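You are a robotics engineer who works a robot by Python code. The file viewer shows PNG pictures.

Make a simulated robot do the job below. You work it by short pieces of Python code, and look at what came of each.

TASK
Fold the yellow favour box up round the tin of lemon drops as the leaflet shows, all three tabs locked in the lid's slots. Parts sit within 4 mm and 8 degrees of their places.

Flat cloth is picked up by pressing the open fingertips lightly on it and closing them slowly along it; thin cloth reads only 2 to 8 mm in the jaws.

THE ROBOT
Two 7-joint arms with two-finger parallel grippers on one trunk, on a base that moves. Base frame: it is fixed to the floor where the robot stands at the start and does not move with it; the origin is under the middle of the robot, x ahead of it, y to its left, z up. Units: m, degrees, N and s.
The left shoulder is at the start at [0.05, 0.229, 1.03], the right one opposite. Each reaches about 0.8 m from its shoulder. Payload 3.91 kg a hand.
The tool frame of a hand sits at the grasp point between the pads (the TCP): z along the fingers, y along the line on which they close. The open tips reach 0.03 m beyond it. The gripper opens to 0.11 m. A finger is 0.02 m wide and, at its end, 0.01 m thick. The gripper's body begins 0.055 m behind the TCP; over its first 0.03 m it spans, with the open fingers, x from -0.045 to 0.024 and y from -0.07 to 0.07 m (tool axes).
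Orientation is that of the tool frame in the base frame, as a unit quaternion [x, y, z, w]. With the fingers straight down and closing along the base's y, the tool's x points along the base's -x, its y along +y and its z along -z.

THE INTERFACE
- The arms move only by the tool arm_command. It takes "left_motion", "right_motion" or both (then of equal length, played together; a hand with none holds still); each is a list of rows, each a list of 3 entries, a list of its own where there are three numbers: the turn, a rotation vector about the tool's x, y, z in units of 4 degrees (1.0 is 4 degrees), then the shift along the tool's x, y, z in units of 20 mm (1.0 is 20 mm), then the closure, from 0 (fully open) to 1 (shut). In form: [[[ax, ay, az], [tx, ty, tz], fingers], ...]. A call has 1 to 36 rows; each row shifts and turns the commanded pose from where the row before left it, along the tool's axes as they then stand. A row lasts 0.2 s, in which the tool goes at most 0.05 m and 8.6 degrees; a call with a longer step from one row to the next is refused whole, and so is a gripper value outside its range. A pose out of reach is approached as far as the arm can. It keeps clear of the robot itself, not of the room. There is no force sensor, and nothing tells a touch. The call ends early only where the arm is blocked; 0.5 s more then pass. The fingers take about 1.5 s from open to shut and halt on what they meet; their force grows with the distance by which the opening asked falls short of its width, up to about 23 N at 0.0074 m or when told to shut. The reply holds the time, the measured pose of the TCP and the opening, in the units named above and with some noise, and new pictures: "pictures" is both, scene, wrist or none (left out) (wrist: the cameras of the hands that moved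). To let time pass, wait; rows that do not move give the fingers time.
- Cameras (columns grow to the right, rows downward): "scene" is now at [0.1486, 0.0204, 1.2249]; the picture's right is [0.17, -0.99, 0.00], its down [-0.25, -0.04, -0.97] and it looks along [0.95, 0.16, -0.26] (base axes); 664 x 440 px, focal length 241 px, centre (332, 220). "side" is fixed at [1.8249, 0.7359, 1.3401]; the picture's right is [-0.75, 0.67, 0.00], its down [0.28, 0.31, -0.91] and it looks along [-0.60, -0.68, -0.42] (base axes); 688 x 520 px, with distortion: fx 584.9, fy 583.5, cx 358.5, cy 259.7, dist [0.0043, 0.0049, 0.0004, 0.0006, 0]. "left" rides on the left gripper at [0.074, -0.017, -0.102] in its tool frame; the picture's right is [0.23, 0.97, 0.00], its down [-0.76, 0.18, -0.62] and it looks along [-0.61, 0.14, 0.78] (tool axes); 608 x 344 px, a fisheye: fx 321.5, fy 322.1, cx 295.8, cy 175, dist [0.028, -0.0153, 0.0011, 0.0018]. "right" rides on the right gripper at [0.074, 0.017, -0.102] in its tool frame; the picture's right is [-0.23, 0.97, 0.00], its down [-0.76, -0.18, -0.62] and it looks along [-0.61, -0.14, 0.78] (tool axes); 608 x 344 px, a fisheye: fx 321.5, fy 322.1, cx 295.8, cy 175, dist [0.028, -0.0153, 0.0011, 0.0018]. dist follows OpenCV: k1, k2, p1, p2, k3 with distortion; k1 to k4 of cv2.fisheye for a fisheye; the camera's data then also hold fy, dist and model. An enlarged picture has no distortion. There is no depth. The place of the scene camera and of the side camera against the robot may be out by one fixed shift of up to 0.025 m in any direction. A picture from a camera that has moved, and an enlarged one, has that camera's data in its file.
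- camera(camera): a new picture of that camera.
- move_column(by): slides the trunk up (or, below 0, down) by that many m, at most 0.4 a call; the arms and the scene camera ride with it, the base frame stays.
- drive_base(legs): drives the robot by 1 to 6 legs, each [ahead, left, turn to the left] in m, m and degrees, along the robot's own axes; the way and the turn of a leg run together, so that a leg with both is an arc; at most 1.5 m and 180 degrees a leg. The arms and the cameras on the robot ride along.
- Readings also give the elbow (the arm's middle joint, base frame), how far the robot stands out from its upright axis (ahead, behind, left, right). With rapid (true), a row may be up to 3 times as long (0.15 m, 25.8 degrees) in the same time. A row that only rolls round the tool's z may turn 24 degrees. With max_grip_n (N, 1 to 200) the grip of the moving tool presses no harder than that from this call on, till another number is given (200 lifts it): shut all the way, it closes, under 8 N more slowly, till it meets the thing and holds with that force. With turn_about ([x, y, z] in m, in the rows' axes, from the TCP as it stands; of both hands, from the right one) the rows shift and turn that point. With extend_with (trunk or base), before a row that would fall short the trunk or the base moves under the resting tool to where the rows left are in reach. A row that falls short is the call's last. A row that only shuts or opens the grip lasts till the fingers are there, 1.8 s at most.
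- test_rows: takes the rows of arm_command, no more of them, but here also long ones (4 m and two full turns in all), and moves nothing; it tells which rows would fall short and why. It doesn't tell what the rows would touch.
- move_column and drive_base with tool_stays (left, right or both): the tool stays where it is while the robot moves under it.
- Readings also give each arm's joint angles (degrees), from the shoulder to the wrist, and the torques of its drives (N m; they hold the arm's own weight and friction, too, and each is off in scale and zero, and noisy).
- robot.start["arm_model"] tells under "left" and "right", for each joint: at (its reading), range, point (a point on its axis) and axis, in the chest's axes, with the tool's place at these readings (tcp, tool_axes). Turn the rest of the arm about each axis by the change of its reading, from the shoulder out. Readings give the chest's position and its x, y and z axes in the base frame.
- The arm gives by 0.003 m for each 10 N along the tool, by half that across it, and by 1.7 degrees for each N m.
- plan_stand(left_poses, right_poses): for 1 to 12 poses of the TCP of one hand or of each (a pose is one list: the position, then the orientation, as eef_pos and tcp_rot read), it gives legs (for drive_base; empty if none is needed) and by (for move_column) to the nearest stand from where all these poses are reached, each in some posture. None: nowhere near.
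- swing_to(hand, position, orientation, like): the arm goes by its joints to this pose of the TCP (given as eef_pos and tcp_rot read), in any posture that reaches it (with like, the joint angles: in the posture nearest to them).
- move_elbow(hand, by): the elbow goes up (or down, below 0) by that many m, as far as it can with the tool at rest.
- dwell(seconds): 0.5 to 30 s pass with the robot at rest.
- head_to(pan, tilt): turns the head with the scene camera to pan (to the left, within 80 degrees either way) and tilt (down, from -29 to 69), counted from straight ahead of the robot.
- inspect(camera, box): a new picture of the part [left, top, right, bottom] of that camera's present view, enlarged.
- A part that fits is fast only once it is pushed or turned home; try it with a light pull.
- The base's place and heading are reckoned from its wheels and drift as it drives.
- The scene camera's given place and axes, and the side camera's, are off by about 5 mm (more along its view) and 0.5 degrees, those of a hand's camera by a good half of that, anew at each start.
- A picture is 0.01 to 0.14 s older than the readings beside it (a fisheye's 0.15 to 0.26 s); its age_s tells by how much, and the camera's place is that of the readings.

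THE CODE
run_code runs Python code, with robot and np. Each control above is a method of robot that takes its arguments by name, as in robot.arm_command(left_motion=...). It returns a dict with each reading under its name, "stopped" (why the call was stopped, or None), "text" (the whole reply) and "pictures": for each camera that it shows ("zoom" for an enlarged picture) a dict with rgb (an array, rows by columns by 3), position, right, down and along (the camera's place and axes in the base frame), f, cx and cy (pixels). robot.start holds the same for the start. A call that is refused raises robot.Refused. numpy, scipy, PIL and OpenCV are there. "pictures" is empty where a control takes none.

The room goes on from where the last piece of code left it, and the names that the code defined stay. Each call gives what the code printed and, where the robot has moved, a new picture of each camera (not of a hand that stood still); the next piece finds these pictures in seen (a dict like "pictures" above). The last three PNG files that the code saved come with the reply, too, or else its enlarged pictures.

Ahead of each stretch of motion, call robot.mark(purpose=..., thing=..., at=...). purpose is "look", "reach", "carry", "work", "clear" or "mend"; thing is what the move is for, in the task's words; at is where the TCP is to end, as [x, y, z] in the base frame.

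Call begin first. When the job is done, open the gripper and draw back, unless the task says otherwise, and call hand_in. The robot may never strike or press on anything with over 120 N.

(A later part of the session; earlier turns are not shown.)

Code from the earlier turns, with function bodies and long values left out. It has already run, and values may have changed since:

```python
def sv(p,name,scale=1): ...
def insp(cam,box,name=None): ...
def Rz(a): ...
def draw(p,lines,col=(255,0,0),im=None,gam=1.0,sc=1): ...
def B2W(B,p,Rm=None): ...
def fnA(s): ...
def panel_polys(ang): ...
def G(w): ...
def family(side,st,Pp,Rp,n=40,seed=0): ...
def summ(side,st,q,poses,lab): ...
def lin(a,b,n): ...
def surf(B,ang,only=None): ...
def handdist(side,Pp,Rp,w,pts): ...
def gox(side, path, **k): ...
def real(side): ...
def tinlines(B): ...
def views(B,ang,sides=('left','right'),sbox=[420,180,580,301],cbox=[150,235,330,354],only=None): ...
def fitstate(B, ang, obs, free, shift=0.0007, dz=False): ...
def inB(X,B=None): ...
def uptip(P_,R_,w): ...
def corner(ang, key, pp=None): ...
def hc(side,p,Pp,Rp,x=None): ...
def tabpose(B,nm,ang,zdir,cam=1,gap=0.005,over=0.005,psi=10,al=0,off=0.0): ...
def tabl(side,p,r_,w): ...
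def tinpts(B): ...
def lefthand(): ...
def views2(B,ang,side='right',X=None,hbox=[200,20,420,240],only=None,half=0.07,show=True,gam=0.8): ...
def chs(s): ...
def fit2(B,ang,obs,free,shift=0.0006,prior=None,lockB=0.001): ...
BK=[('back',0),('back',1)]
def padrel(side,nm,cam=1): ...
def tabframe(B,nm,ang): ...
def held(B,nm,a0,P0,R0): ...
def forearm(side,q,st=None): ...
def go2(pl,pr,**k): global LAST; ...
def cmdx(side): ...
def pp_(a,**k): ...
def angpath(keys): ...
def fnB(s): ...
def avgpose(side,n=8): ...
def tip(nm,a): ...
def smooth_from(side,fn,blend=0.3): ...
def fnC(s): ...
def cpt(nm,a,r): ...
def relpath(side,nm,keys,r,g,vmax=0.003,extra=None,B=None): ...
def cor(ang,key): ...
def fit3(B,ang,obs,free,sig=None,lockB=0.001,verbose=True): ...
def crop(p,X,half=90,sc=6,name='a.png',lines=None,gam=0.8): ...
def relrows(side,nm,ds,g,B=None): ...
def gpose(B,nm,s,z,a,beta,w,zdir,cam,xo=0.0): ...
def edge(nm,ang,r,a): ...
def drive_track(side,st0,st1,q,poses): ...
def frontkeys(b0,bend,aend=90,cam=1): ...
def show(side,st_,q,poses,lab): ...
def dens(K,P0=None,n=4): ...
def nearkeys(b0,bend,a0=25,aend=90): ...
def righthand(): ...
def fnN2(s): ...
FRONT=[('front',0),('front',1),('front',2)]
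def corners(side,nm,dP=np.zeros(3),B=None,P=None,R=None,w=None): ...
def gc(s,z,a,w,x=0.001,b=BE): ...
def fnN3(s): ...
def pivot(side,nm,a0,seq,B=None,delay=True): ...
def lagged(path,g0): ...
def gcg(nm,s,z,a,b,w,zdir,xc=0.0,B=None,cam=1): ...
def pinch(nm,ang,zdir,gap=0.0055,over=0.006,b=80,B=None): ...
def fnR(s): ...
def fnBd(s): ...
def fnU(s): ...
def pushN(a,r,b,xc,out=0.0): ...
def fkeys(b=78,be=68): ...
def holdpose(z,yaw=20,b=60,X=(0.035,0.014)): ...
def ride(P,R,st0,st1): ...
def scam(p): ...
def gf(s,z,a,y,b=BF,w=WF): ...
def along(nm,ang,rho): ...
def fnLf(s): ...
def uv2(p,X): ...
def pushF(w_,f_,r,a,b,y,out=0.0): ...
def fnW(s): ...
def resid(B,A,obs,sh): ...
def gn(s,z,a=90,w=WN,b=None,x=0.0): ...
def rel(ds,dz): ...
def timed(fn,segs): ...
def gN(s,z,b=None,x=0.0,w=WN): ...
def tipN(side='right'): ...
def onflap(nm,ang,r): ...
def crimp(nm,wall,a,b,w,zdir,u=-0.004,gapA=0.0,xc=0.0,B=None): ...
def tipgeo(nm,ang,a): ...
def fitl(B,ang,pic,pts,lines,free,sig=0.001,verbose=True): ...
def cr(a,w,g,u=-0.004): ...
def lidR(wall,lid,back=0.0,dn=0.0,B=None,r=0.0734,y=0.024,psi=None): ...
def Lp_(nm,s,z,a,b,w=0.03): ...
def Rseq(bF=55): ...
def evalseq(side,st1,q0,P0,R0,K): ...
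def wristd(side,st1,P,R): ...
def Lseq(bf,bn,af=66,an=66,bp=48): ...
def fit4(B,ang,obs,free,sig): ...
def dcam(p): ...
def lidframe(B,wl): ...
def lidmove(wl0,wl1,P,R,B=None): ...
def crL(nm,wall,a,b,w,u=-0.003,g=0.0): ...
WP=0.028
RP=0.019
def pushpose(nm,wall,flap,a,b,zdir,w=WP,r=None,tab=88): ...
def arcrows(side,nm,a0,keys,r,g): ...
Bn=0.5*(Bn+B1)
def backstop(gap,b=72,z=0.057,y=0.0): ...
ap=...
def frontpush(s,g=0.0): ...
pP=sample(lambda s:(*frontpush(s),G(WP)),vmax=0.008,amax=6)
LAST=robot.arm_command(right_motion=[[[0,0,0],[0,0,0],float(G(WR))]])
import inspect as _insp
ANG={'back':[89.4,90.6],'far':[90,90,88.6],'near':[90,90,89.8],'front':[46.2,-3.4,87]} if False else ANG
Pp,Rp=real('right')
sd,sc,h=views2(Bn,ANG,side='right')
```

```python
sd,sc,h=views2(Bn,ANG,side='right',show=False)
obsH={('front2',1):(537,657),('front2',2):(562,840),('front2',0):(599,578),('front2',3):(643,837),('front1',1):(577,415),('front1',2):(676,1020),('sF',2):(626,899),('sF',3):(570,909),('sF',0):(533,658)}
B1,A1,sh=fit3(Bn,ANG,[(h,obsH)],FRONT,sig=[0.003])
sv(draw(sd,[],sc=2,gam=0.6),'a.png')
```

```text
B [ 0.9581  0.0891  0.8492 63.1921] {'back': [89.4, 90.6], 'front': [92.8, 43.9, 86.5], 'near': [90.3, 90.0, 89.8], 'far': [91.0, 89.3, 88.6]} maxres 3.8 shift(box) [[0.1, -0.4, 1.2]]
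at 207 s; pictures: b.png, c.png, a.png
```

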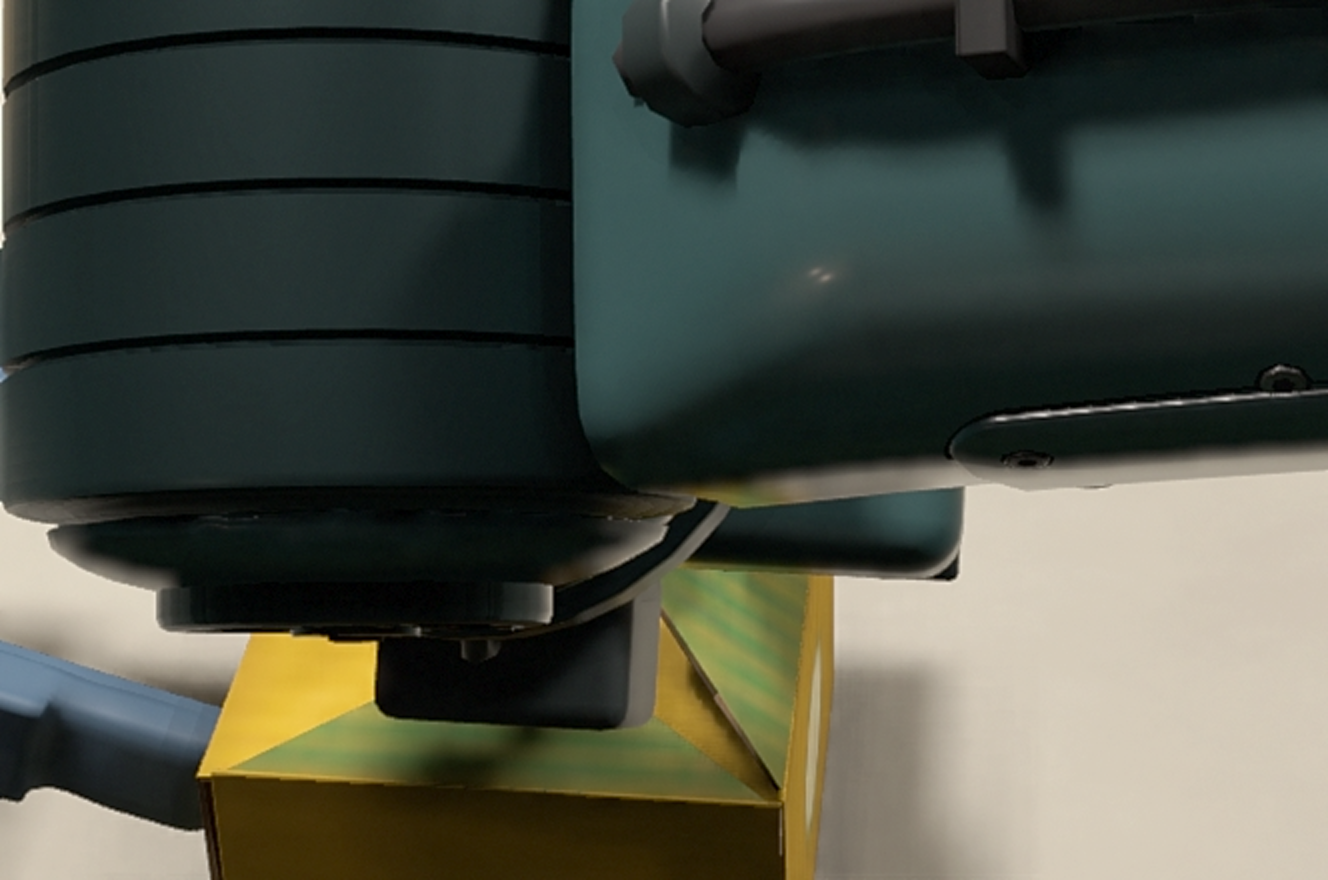

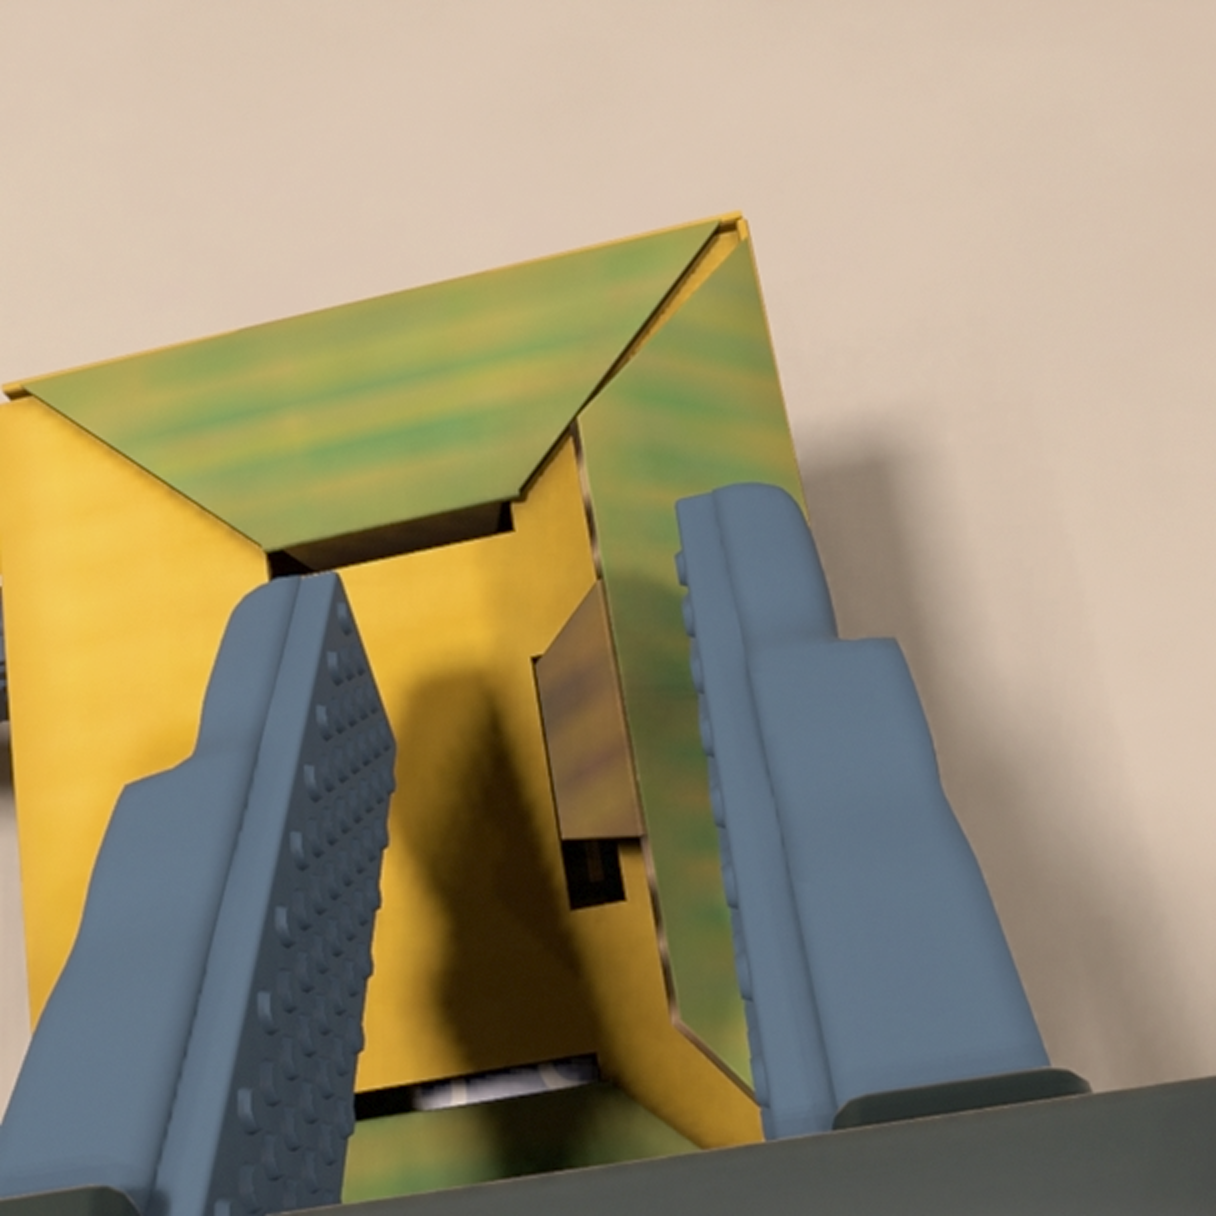

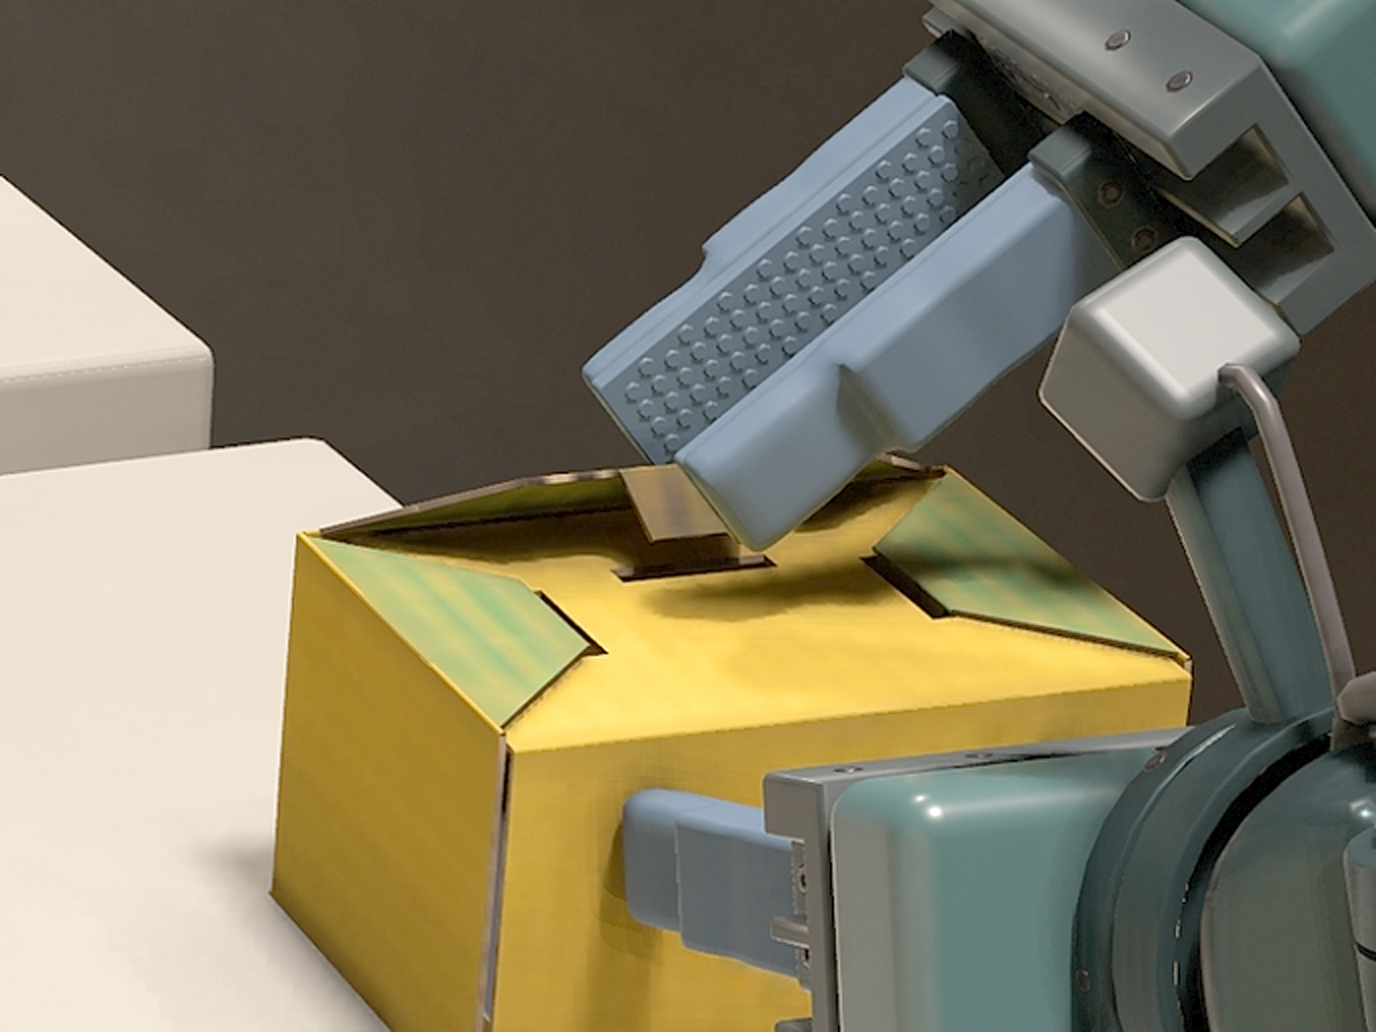

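```python
pp=panel_polys(ANG); print({k:np.round(np.array(v)*1000,1).tolist() for k,v in pp.items() if k[0]=='s' or k.startswith('front') or k=='back1'})
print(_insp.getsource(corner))
sv(draw(hc('right',insp('right',[270,100,360,200]),*real('right')),[],sc=2,gam=0.7),'c.png')
sv(draw(hc('right',insp('right',[300,30,370,100]),*real('right')),[],sc=2,gam=0.7),'b.png')
X=B2W(Bn,np.array([-0.016,0,0.07]))
crop(sd,X,0.03,4,'a.png',0.6)
```

```text
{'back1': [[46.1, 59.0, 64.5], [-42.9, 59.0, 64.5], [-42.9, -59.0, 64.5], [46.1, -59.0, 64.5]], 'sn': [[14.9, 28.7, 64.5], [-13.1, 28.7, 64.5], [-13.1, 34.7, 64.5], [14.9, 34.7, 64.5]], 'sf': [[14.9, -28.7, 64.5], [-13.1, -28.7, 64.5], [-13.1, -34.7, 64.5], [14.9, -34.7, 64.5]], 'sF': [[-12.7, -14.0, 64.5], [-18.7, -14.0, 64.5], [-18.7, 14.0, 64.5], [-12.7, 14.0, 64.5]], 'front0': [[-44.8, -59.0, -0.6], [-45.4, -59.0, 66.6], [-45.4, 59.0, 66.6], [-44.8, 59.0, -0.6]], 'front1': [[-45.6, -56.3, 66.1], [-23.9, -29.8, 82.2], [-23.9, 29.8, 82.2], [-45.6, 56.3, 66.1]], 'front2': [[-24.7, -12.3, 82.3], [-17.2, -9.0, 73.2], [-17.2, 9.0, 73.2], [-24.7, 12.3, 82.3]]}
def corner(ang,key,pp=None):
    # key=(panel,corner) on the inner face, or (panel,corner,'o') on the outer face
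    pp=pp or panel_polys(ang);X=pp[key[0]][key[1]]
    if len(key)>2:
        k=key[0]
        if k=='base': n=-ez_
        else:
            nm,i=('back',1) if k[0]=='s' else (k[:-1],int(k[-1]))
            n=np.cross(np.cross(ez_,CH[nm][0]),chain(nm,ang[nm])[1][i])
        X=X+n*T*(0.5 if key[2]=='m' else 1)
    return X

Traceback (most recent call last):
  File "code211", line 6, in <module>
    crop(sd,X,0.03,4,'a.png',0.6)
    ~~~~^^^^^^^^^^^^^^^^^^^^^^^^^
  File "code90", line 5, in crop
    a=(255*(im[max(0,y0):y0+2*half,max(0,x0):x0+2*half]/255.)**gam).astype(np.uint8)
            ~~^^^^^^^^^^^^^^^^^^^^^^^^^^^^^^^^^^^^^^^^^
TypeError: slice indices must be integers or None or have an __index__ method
at 207 s; pictures: c.png, b.png
```

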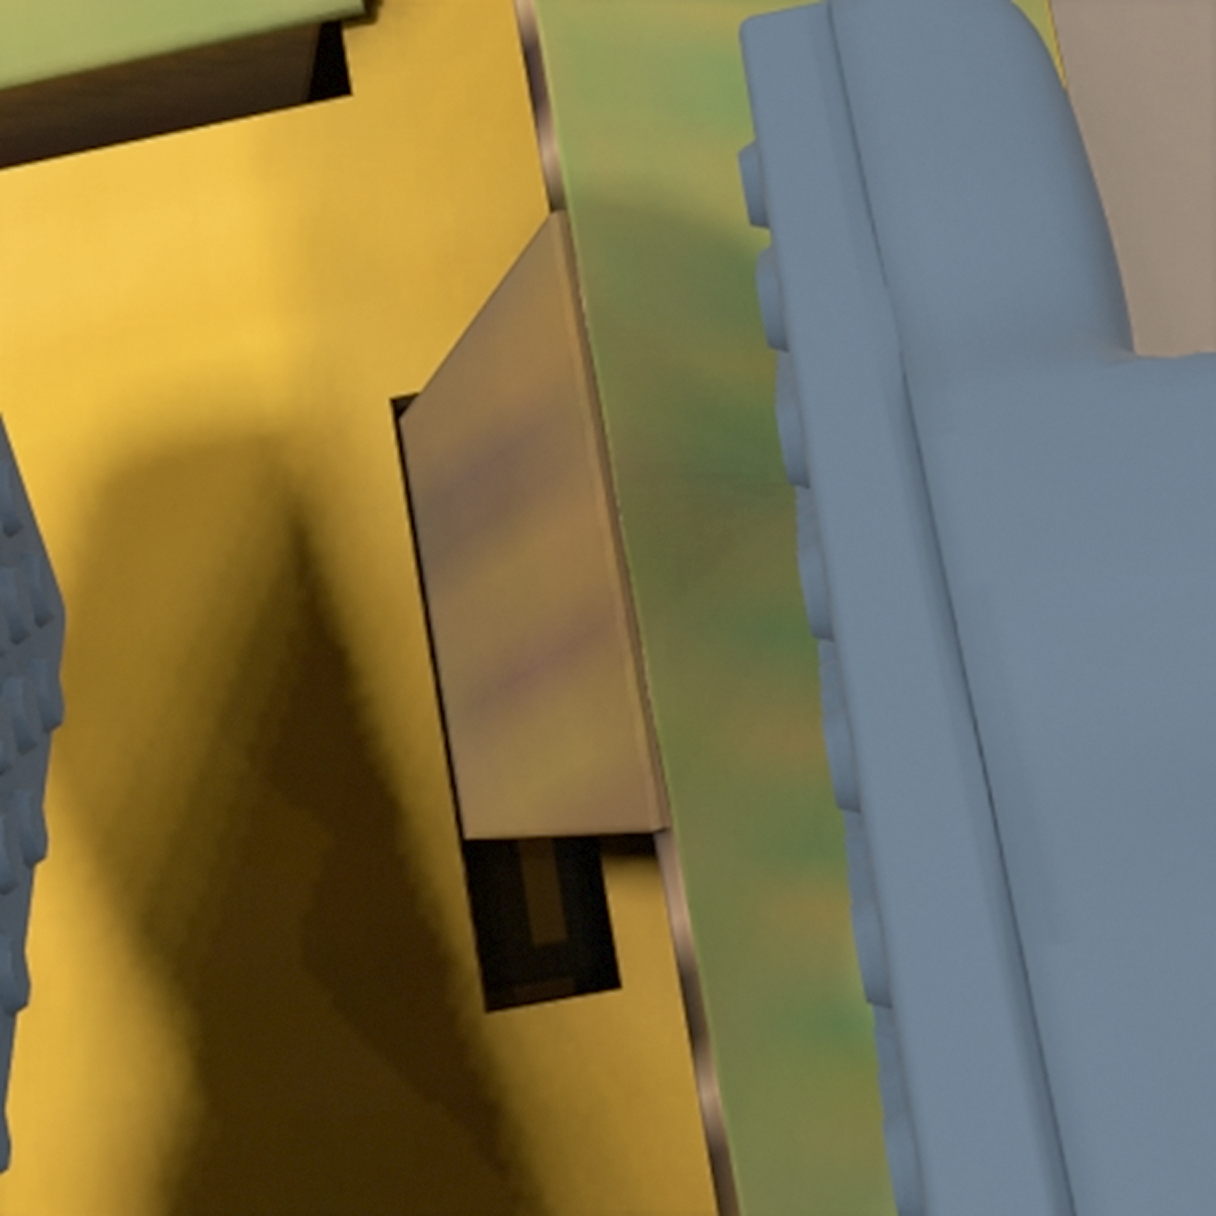

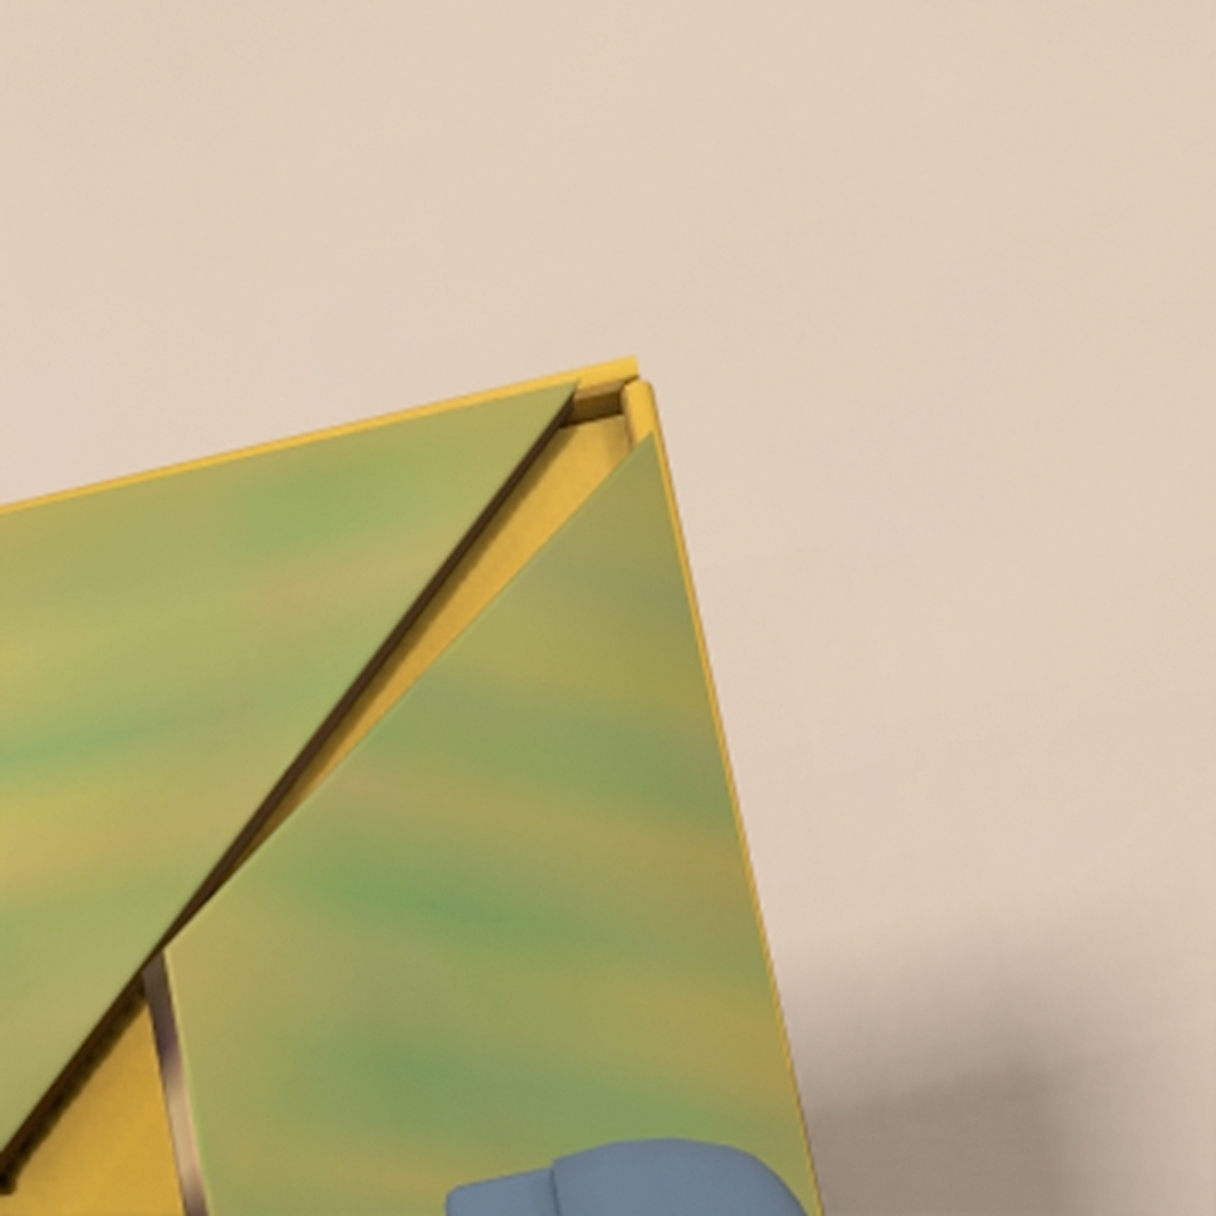

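```python
obsH={('front2',1,'o'):(537,657),('front2',2,'o'):(562,840),('front2',0,'o'):(599,578),('front2',3,'o'):(641,837),('front1',1,'o'):(579,416),('front1',2,'o'):(679,1020),('front1',0,'o'):(749,238),('sF',2):(626,899),('sF',3):(570,909),('sF',0):(532,657),('sf',1):(514,530),('back1',2,'o'):(739,233),('sn',1):(597,1053)}
obsS={('front2',1,'o'):(652,540),('front2',0,'o'):(621,470),('sF',0):(626,582),('sF',1):(614,571),('sF',2):(766,556),('sF',3):(777,566),('front1',1,'o'):(524,477),('front1',0,'o'):(321,531),('sf',0):(607,654),('sf',1):(541,591),('sn',1):(861,559),('sn',0):(935,618),('back1',3,'o'):(511,750)}
B1,A1,sh=fit3(Bn,ANG,[(h,obsH),(sd,obsS)],FRONT+BK,sig=[0.003,0.003])
print('cam',inB(h['position'],B1))
for k in (1,):
    print('tip in',cor(A1,('front2',1))*1000,'out',cor(A1,('front2',1,'o'))*1000)
pp=panel_polys(A1); print(np.round(np.array(pp['sF'])*1000,1))
for f in range(56,94,4):
    a=dict(A1); a['front']=[A1['front'][0],f,A1['front'][2]]
    print(f,(cor(a,('front2',1))*1000).round(1),(cor(a,('front2',1,'o'))*1000).round(1),(cor(a,('front2',0,'o'))*1000).round(1))
print(np.round(corners('right','front',dP=sh[0],B=B1),1))
```

```text
B [ 0.9576  0.0877  0.8492 63.3685] {'back': [87.8, 92.3], 'front': [93.0, 49.5, 86.9], 'near': [90.3, 90.0, 89.8], 'far': [91.0, 89.3, 88.6]} maxres 4.8 shift(box) [[0.4, -0.3, 1.5], [0.9, 0.1, 0.9]]
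cam [[-28.9  50.  220.2]]
tip in [-13.2869  -9.      73.6111] out [-12.3     -9.      74.4573]
[[-10.9 -14.   64.3]
 [-16.9 -14.   64.3]
 [-16.9  14.   64.3]
 [-10.9  14.   64.3]]
56 [-12.7  -9.   70.3] [-11.6  -9.   71.1] [-18.2 -12.3  80.8]
60 [-12.5  -9.   68.3] [-11.3  -9.   68.9] [-17.3 -12.3  79.1]
64 [-12.4  -9.   66.2] [-11.3  -9.   66.8] [-16.4 -12.3  77.4]
68 [-12.5  -9.   64.2] [-11.3  -9.   64.6] [-15.8 -12.3  75.6]
72 [-12.7  -9.   62.1] [-11.5  -9.   62.5] [-15.2 -12.3  73.7]
76 [-13.1  -9.   60.1] [-11.9  -9.   60.4] [-14.7 -12.3  71.8]
80 [-13.6  -9.   58.1] [-12.4  -9.   58.3] [-14.4 -12.3  69.9]
84 [-14.3  -9.   56.1] [-13.   -9.   56.3] [-14.3 -12.3  68. ]
88 [-15.1  -9.   54.2] [-13.8  -9.   54.3] [-14.2 -12.3  66.1]
92 [-16.   -9.   52.4] [-14.7  -9.   52.4] [-14.3 -12.3  64.1]
[[-27.7  -1.2  79.3]
 [  0.9  -1.3  79. ]]
at 207 s; pictures: none, as the robot has not moved
```

```python
rows=arcrows('right','front',[93.0,49.5,87],[(92.2,56,0),(91.5,63,0),(91.4,69,0),(91.5,75,0)],RP,G(WP))
p0=real('right')[0]
for p in rows: print(((p[0]-p0)@Rz(Bn[3])*1000).round(1))
robot.mark(purpose="work",thing="front flap and tab of the favour box",at=[float(x) for x in rows[-1][0]])
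gox('right',rows)
print('moved',((real('right')[0]-p0)@Rz(Bn[3])*1000).round(1))
ANG['front']=[90,75,87]
sd,sc,h=views2(Bn,ANG,side='right',show=False)
sv(draw(sd,[],sc=2,gam=0.6),'a.png')
sv(draw(hc('right',insp('right',[270,100,360,200]),*real('right')),[],sc=2,gam=0.7),'b.png')
print(np.round(corners('right','front',dP=sh[0],B=B1),1))
```

```text
[ 0.2 -0.  -1.5]
[ 0.4  0.  -3.2]
[ 1.1 -0.  -5. ]
[ 1.9 -0.  -6.9]
right rows 4 stopped None t 208.4 P [0.9408 0.0877 0.9469] err mm [-1.6 -0.6 -0.7] deg [ 0.1 -0.  -0.1] w 0.0284 q [107.9, -4.5, -101.2, 91.2, 54.6, -76.5, -85.2]
moved [ 0.6  1.2 -7.6]
[[-26.9   0.   71.6]
 [  1.5  -0.1  71.4]]
at 208 s; pictures: scene, right, side, c.png, a.png, b.png
```

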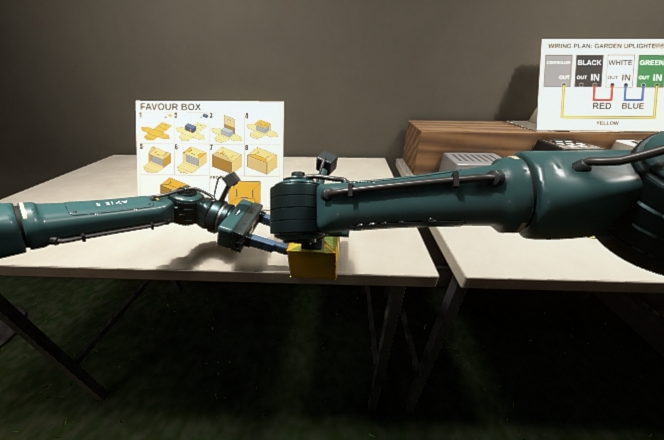

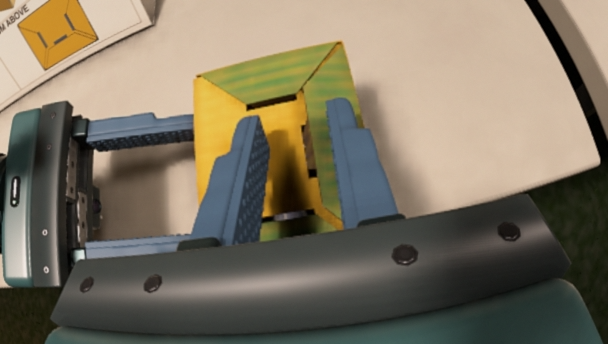

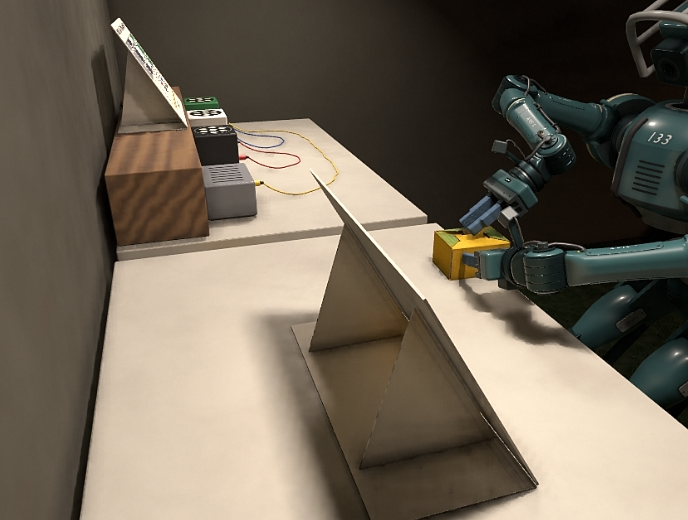

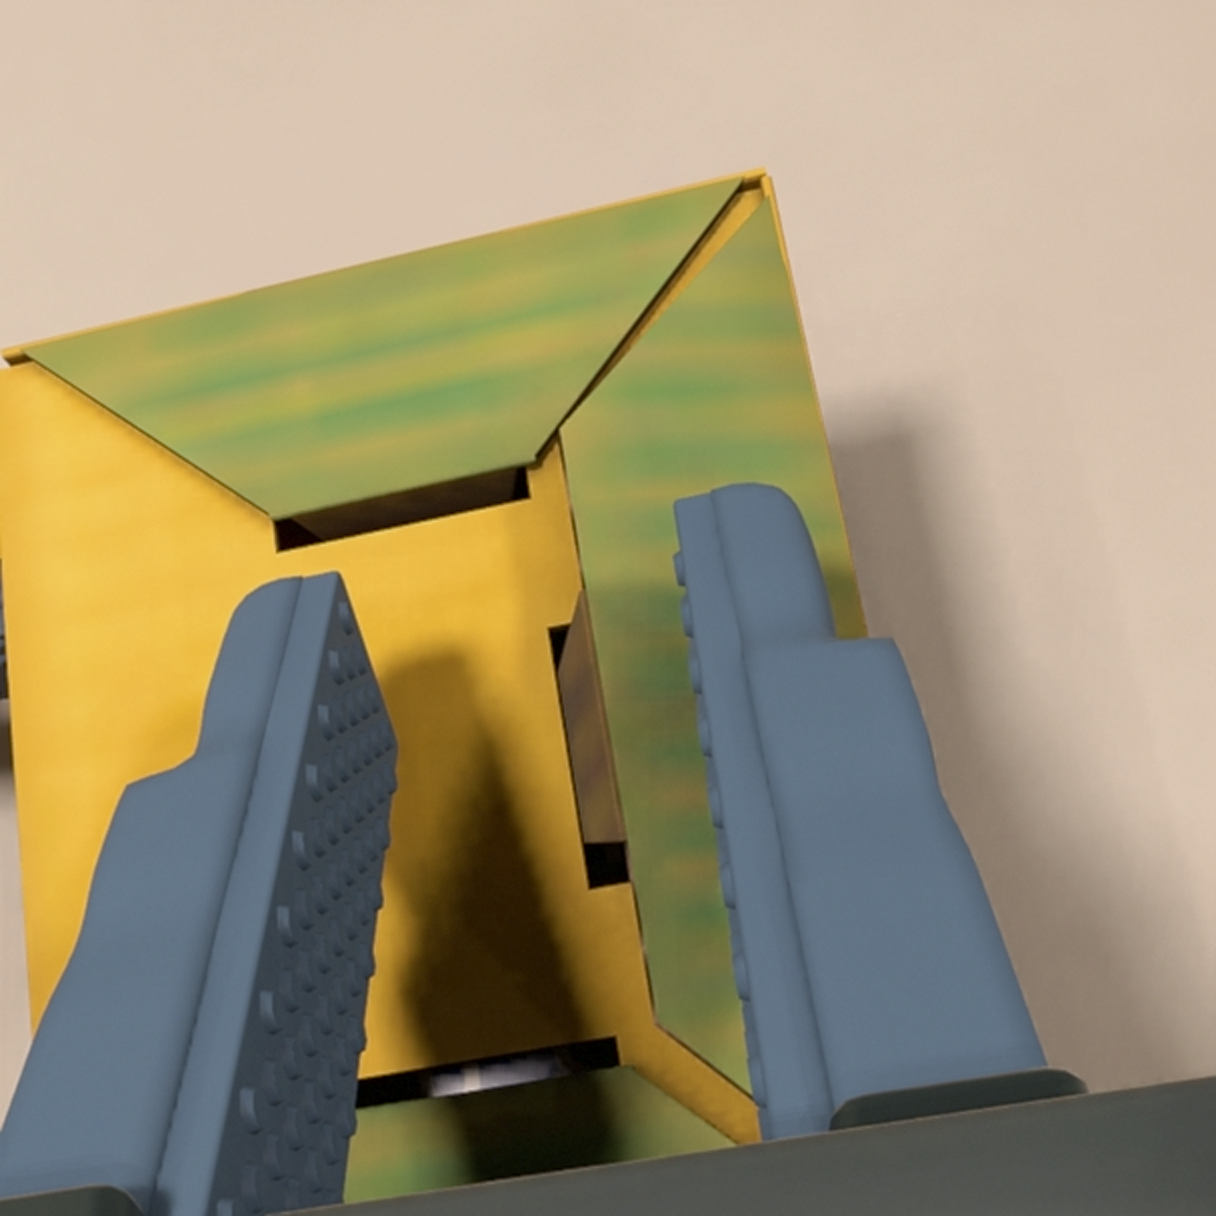

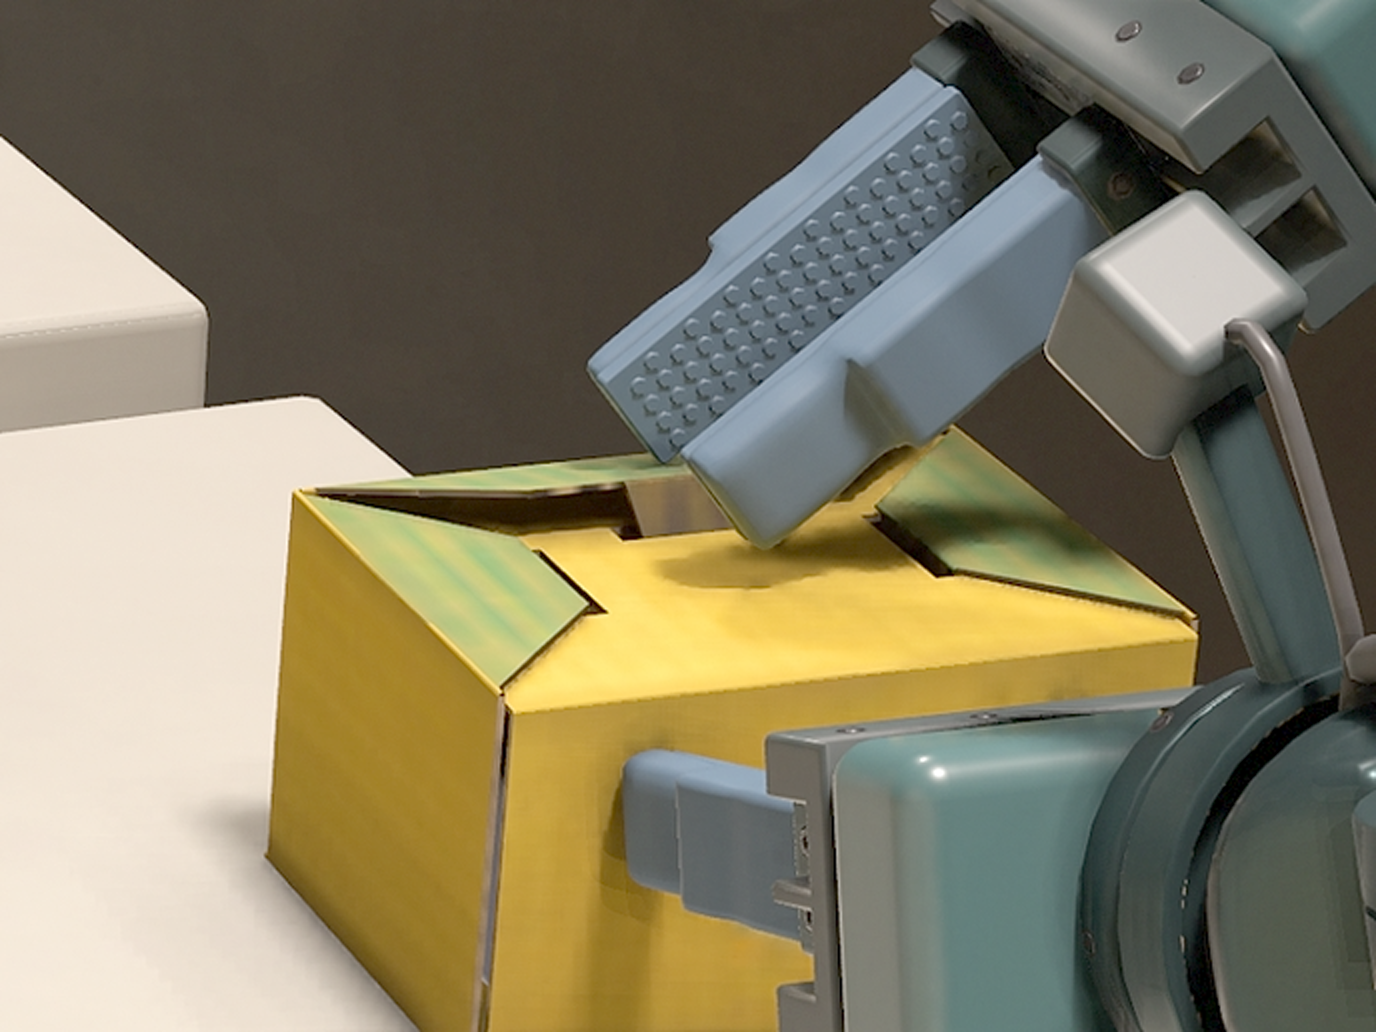

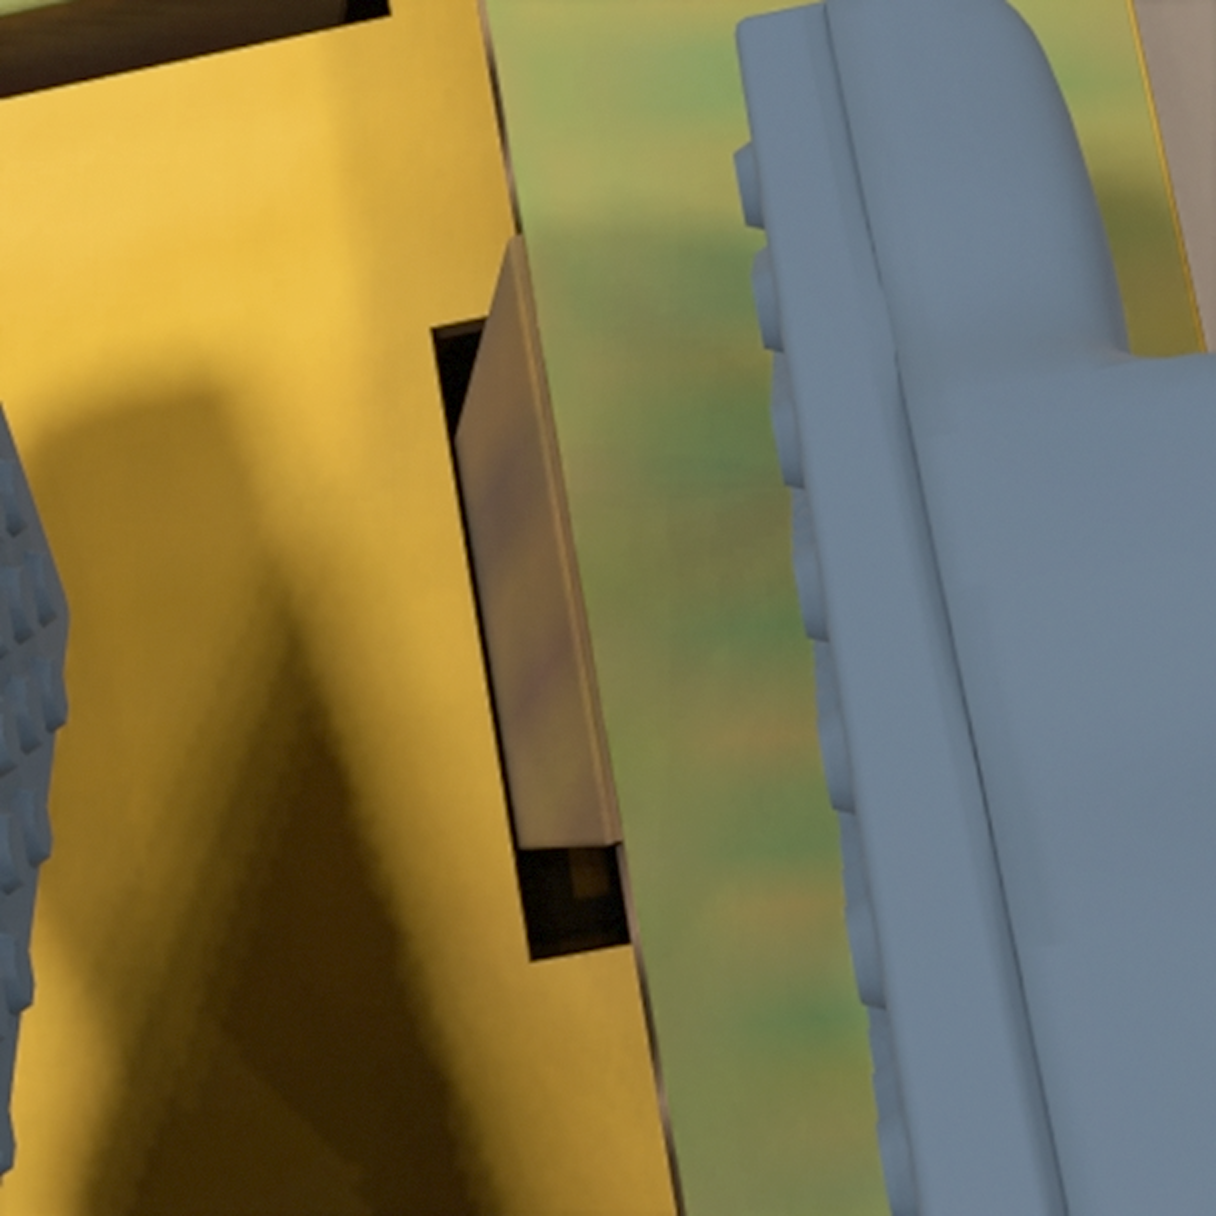

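```python
tq0=np.array(LAST['right_joint_torques']) if 'right_joint_torques' in LAST else None
rows=relrows('right','front',[(-0.3,-1.8),(-0.4,-3.5),(-0.4,-5.0),(-0.4,-6.2),(-0.4,-6.2)],G(WP))
p0=real('right')[0]
for p in rows: print(((p[0]-p0)@Rz(Bn[3])*1000).round(1))
robot.mark(purpose="work",thing="front tab into the lid's slot",at=[float(x) for x in rows[-1][0]])
gox('right',rows)
print('moved',((real('right')[0]-p0)@Rz(Bn[3])*1000).round(1))
ANG['front']=[90,90,87]
sd,sc,h=views2(Bn,ANG,side='right',show=False)
sv(draw(sd,[],sc=2,gam=0.6),'a.png')
print(np.round(corners('right','front',dP=sh[0],B=B1),1))
print([k for k in LAST.keys()])
```

```text
[ 0.3  0.  -1.8]
[ 0.4 -0.  -3.5]
[ 0.4 -0.  -5. ]
[ 0.4 -0.  -6.2]
[ 0.4 -0.  -6.2]
right rows 5 stopped None t 209.4 P [0.941  0.0883 0.9438] err mm [0.  0.2 3.1] deg [-0.1 -0.2  0. ] w 0.0285 q [107.4, -4.7, -101.7, 91.4, 53.7, -76.4, -84.5]
moved [ 0.6  0.1 -3.1]
[[-26.3   0.   68.6]
 [  2.2  -0.1  68.4]]
['stopped', 'text', 't', 'left_eef_pos', 'left_tcp_rot', 'left_grip_width', 'left_joint angles', 'left_joint torques', 'left_elbow', 'right_eef_pos', 'right_tcp_rot', 'right_grip_width', 'right_joint angles', 'right_joint torques', 'right_elbow', "right joints allow a turn about the tool's z of", 'trunk travel left (down, up)', 'robot x, y, heading', 'stands out', 'chest position', 'chest axes', 'head pan, tilt', 'pictures']
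at 209 s; pictures: scene, right, side, b.png, c.png, a.png
```

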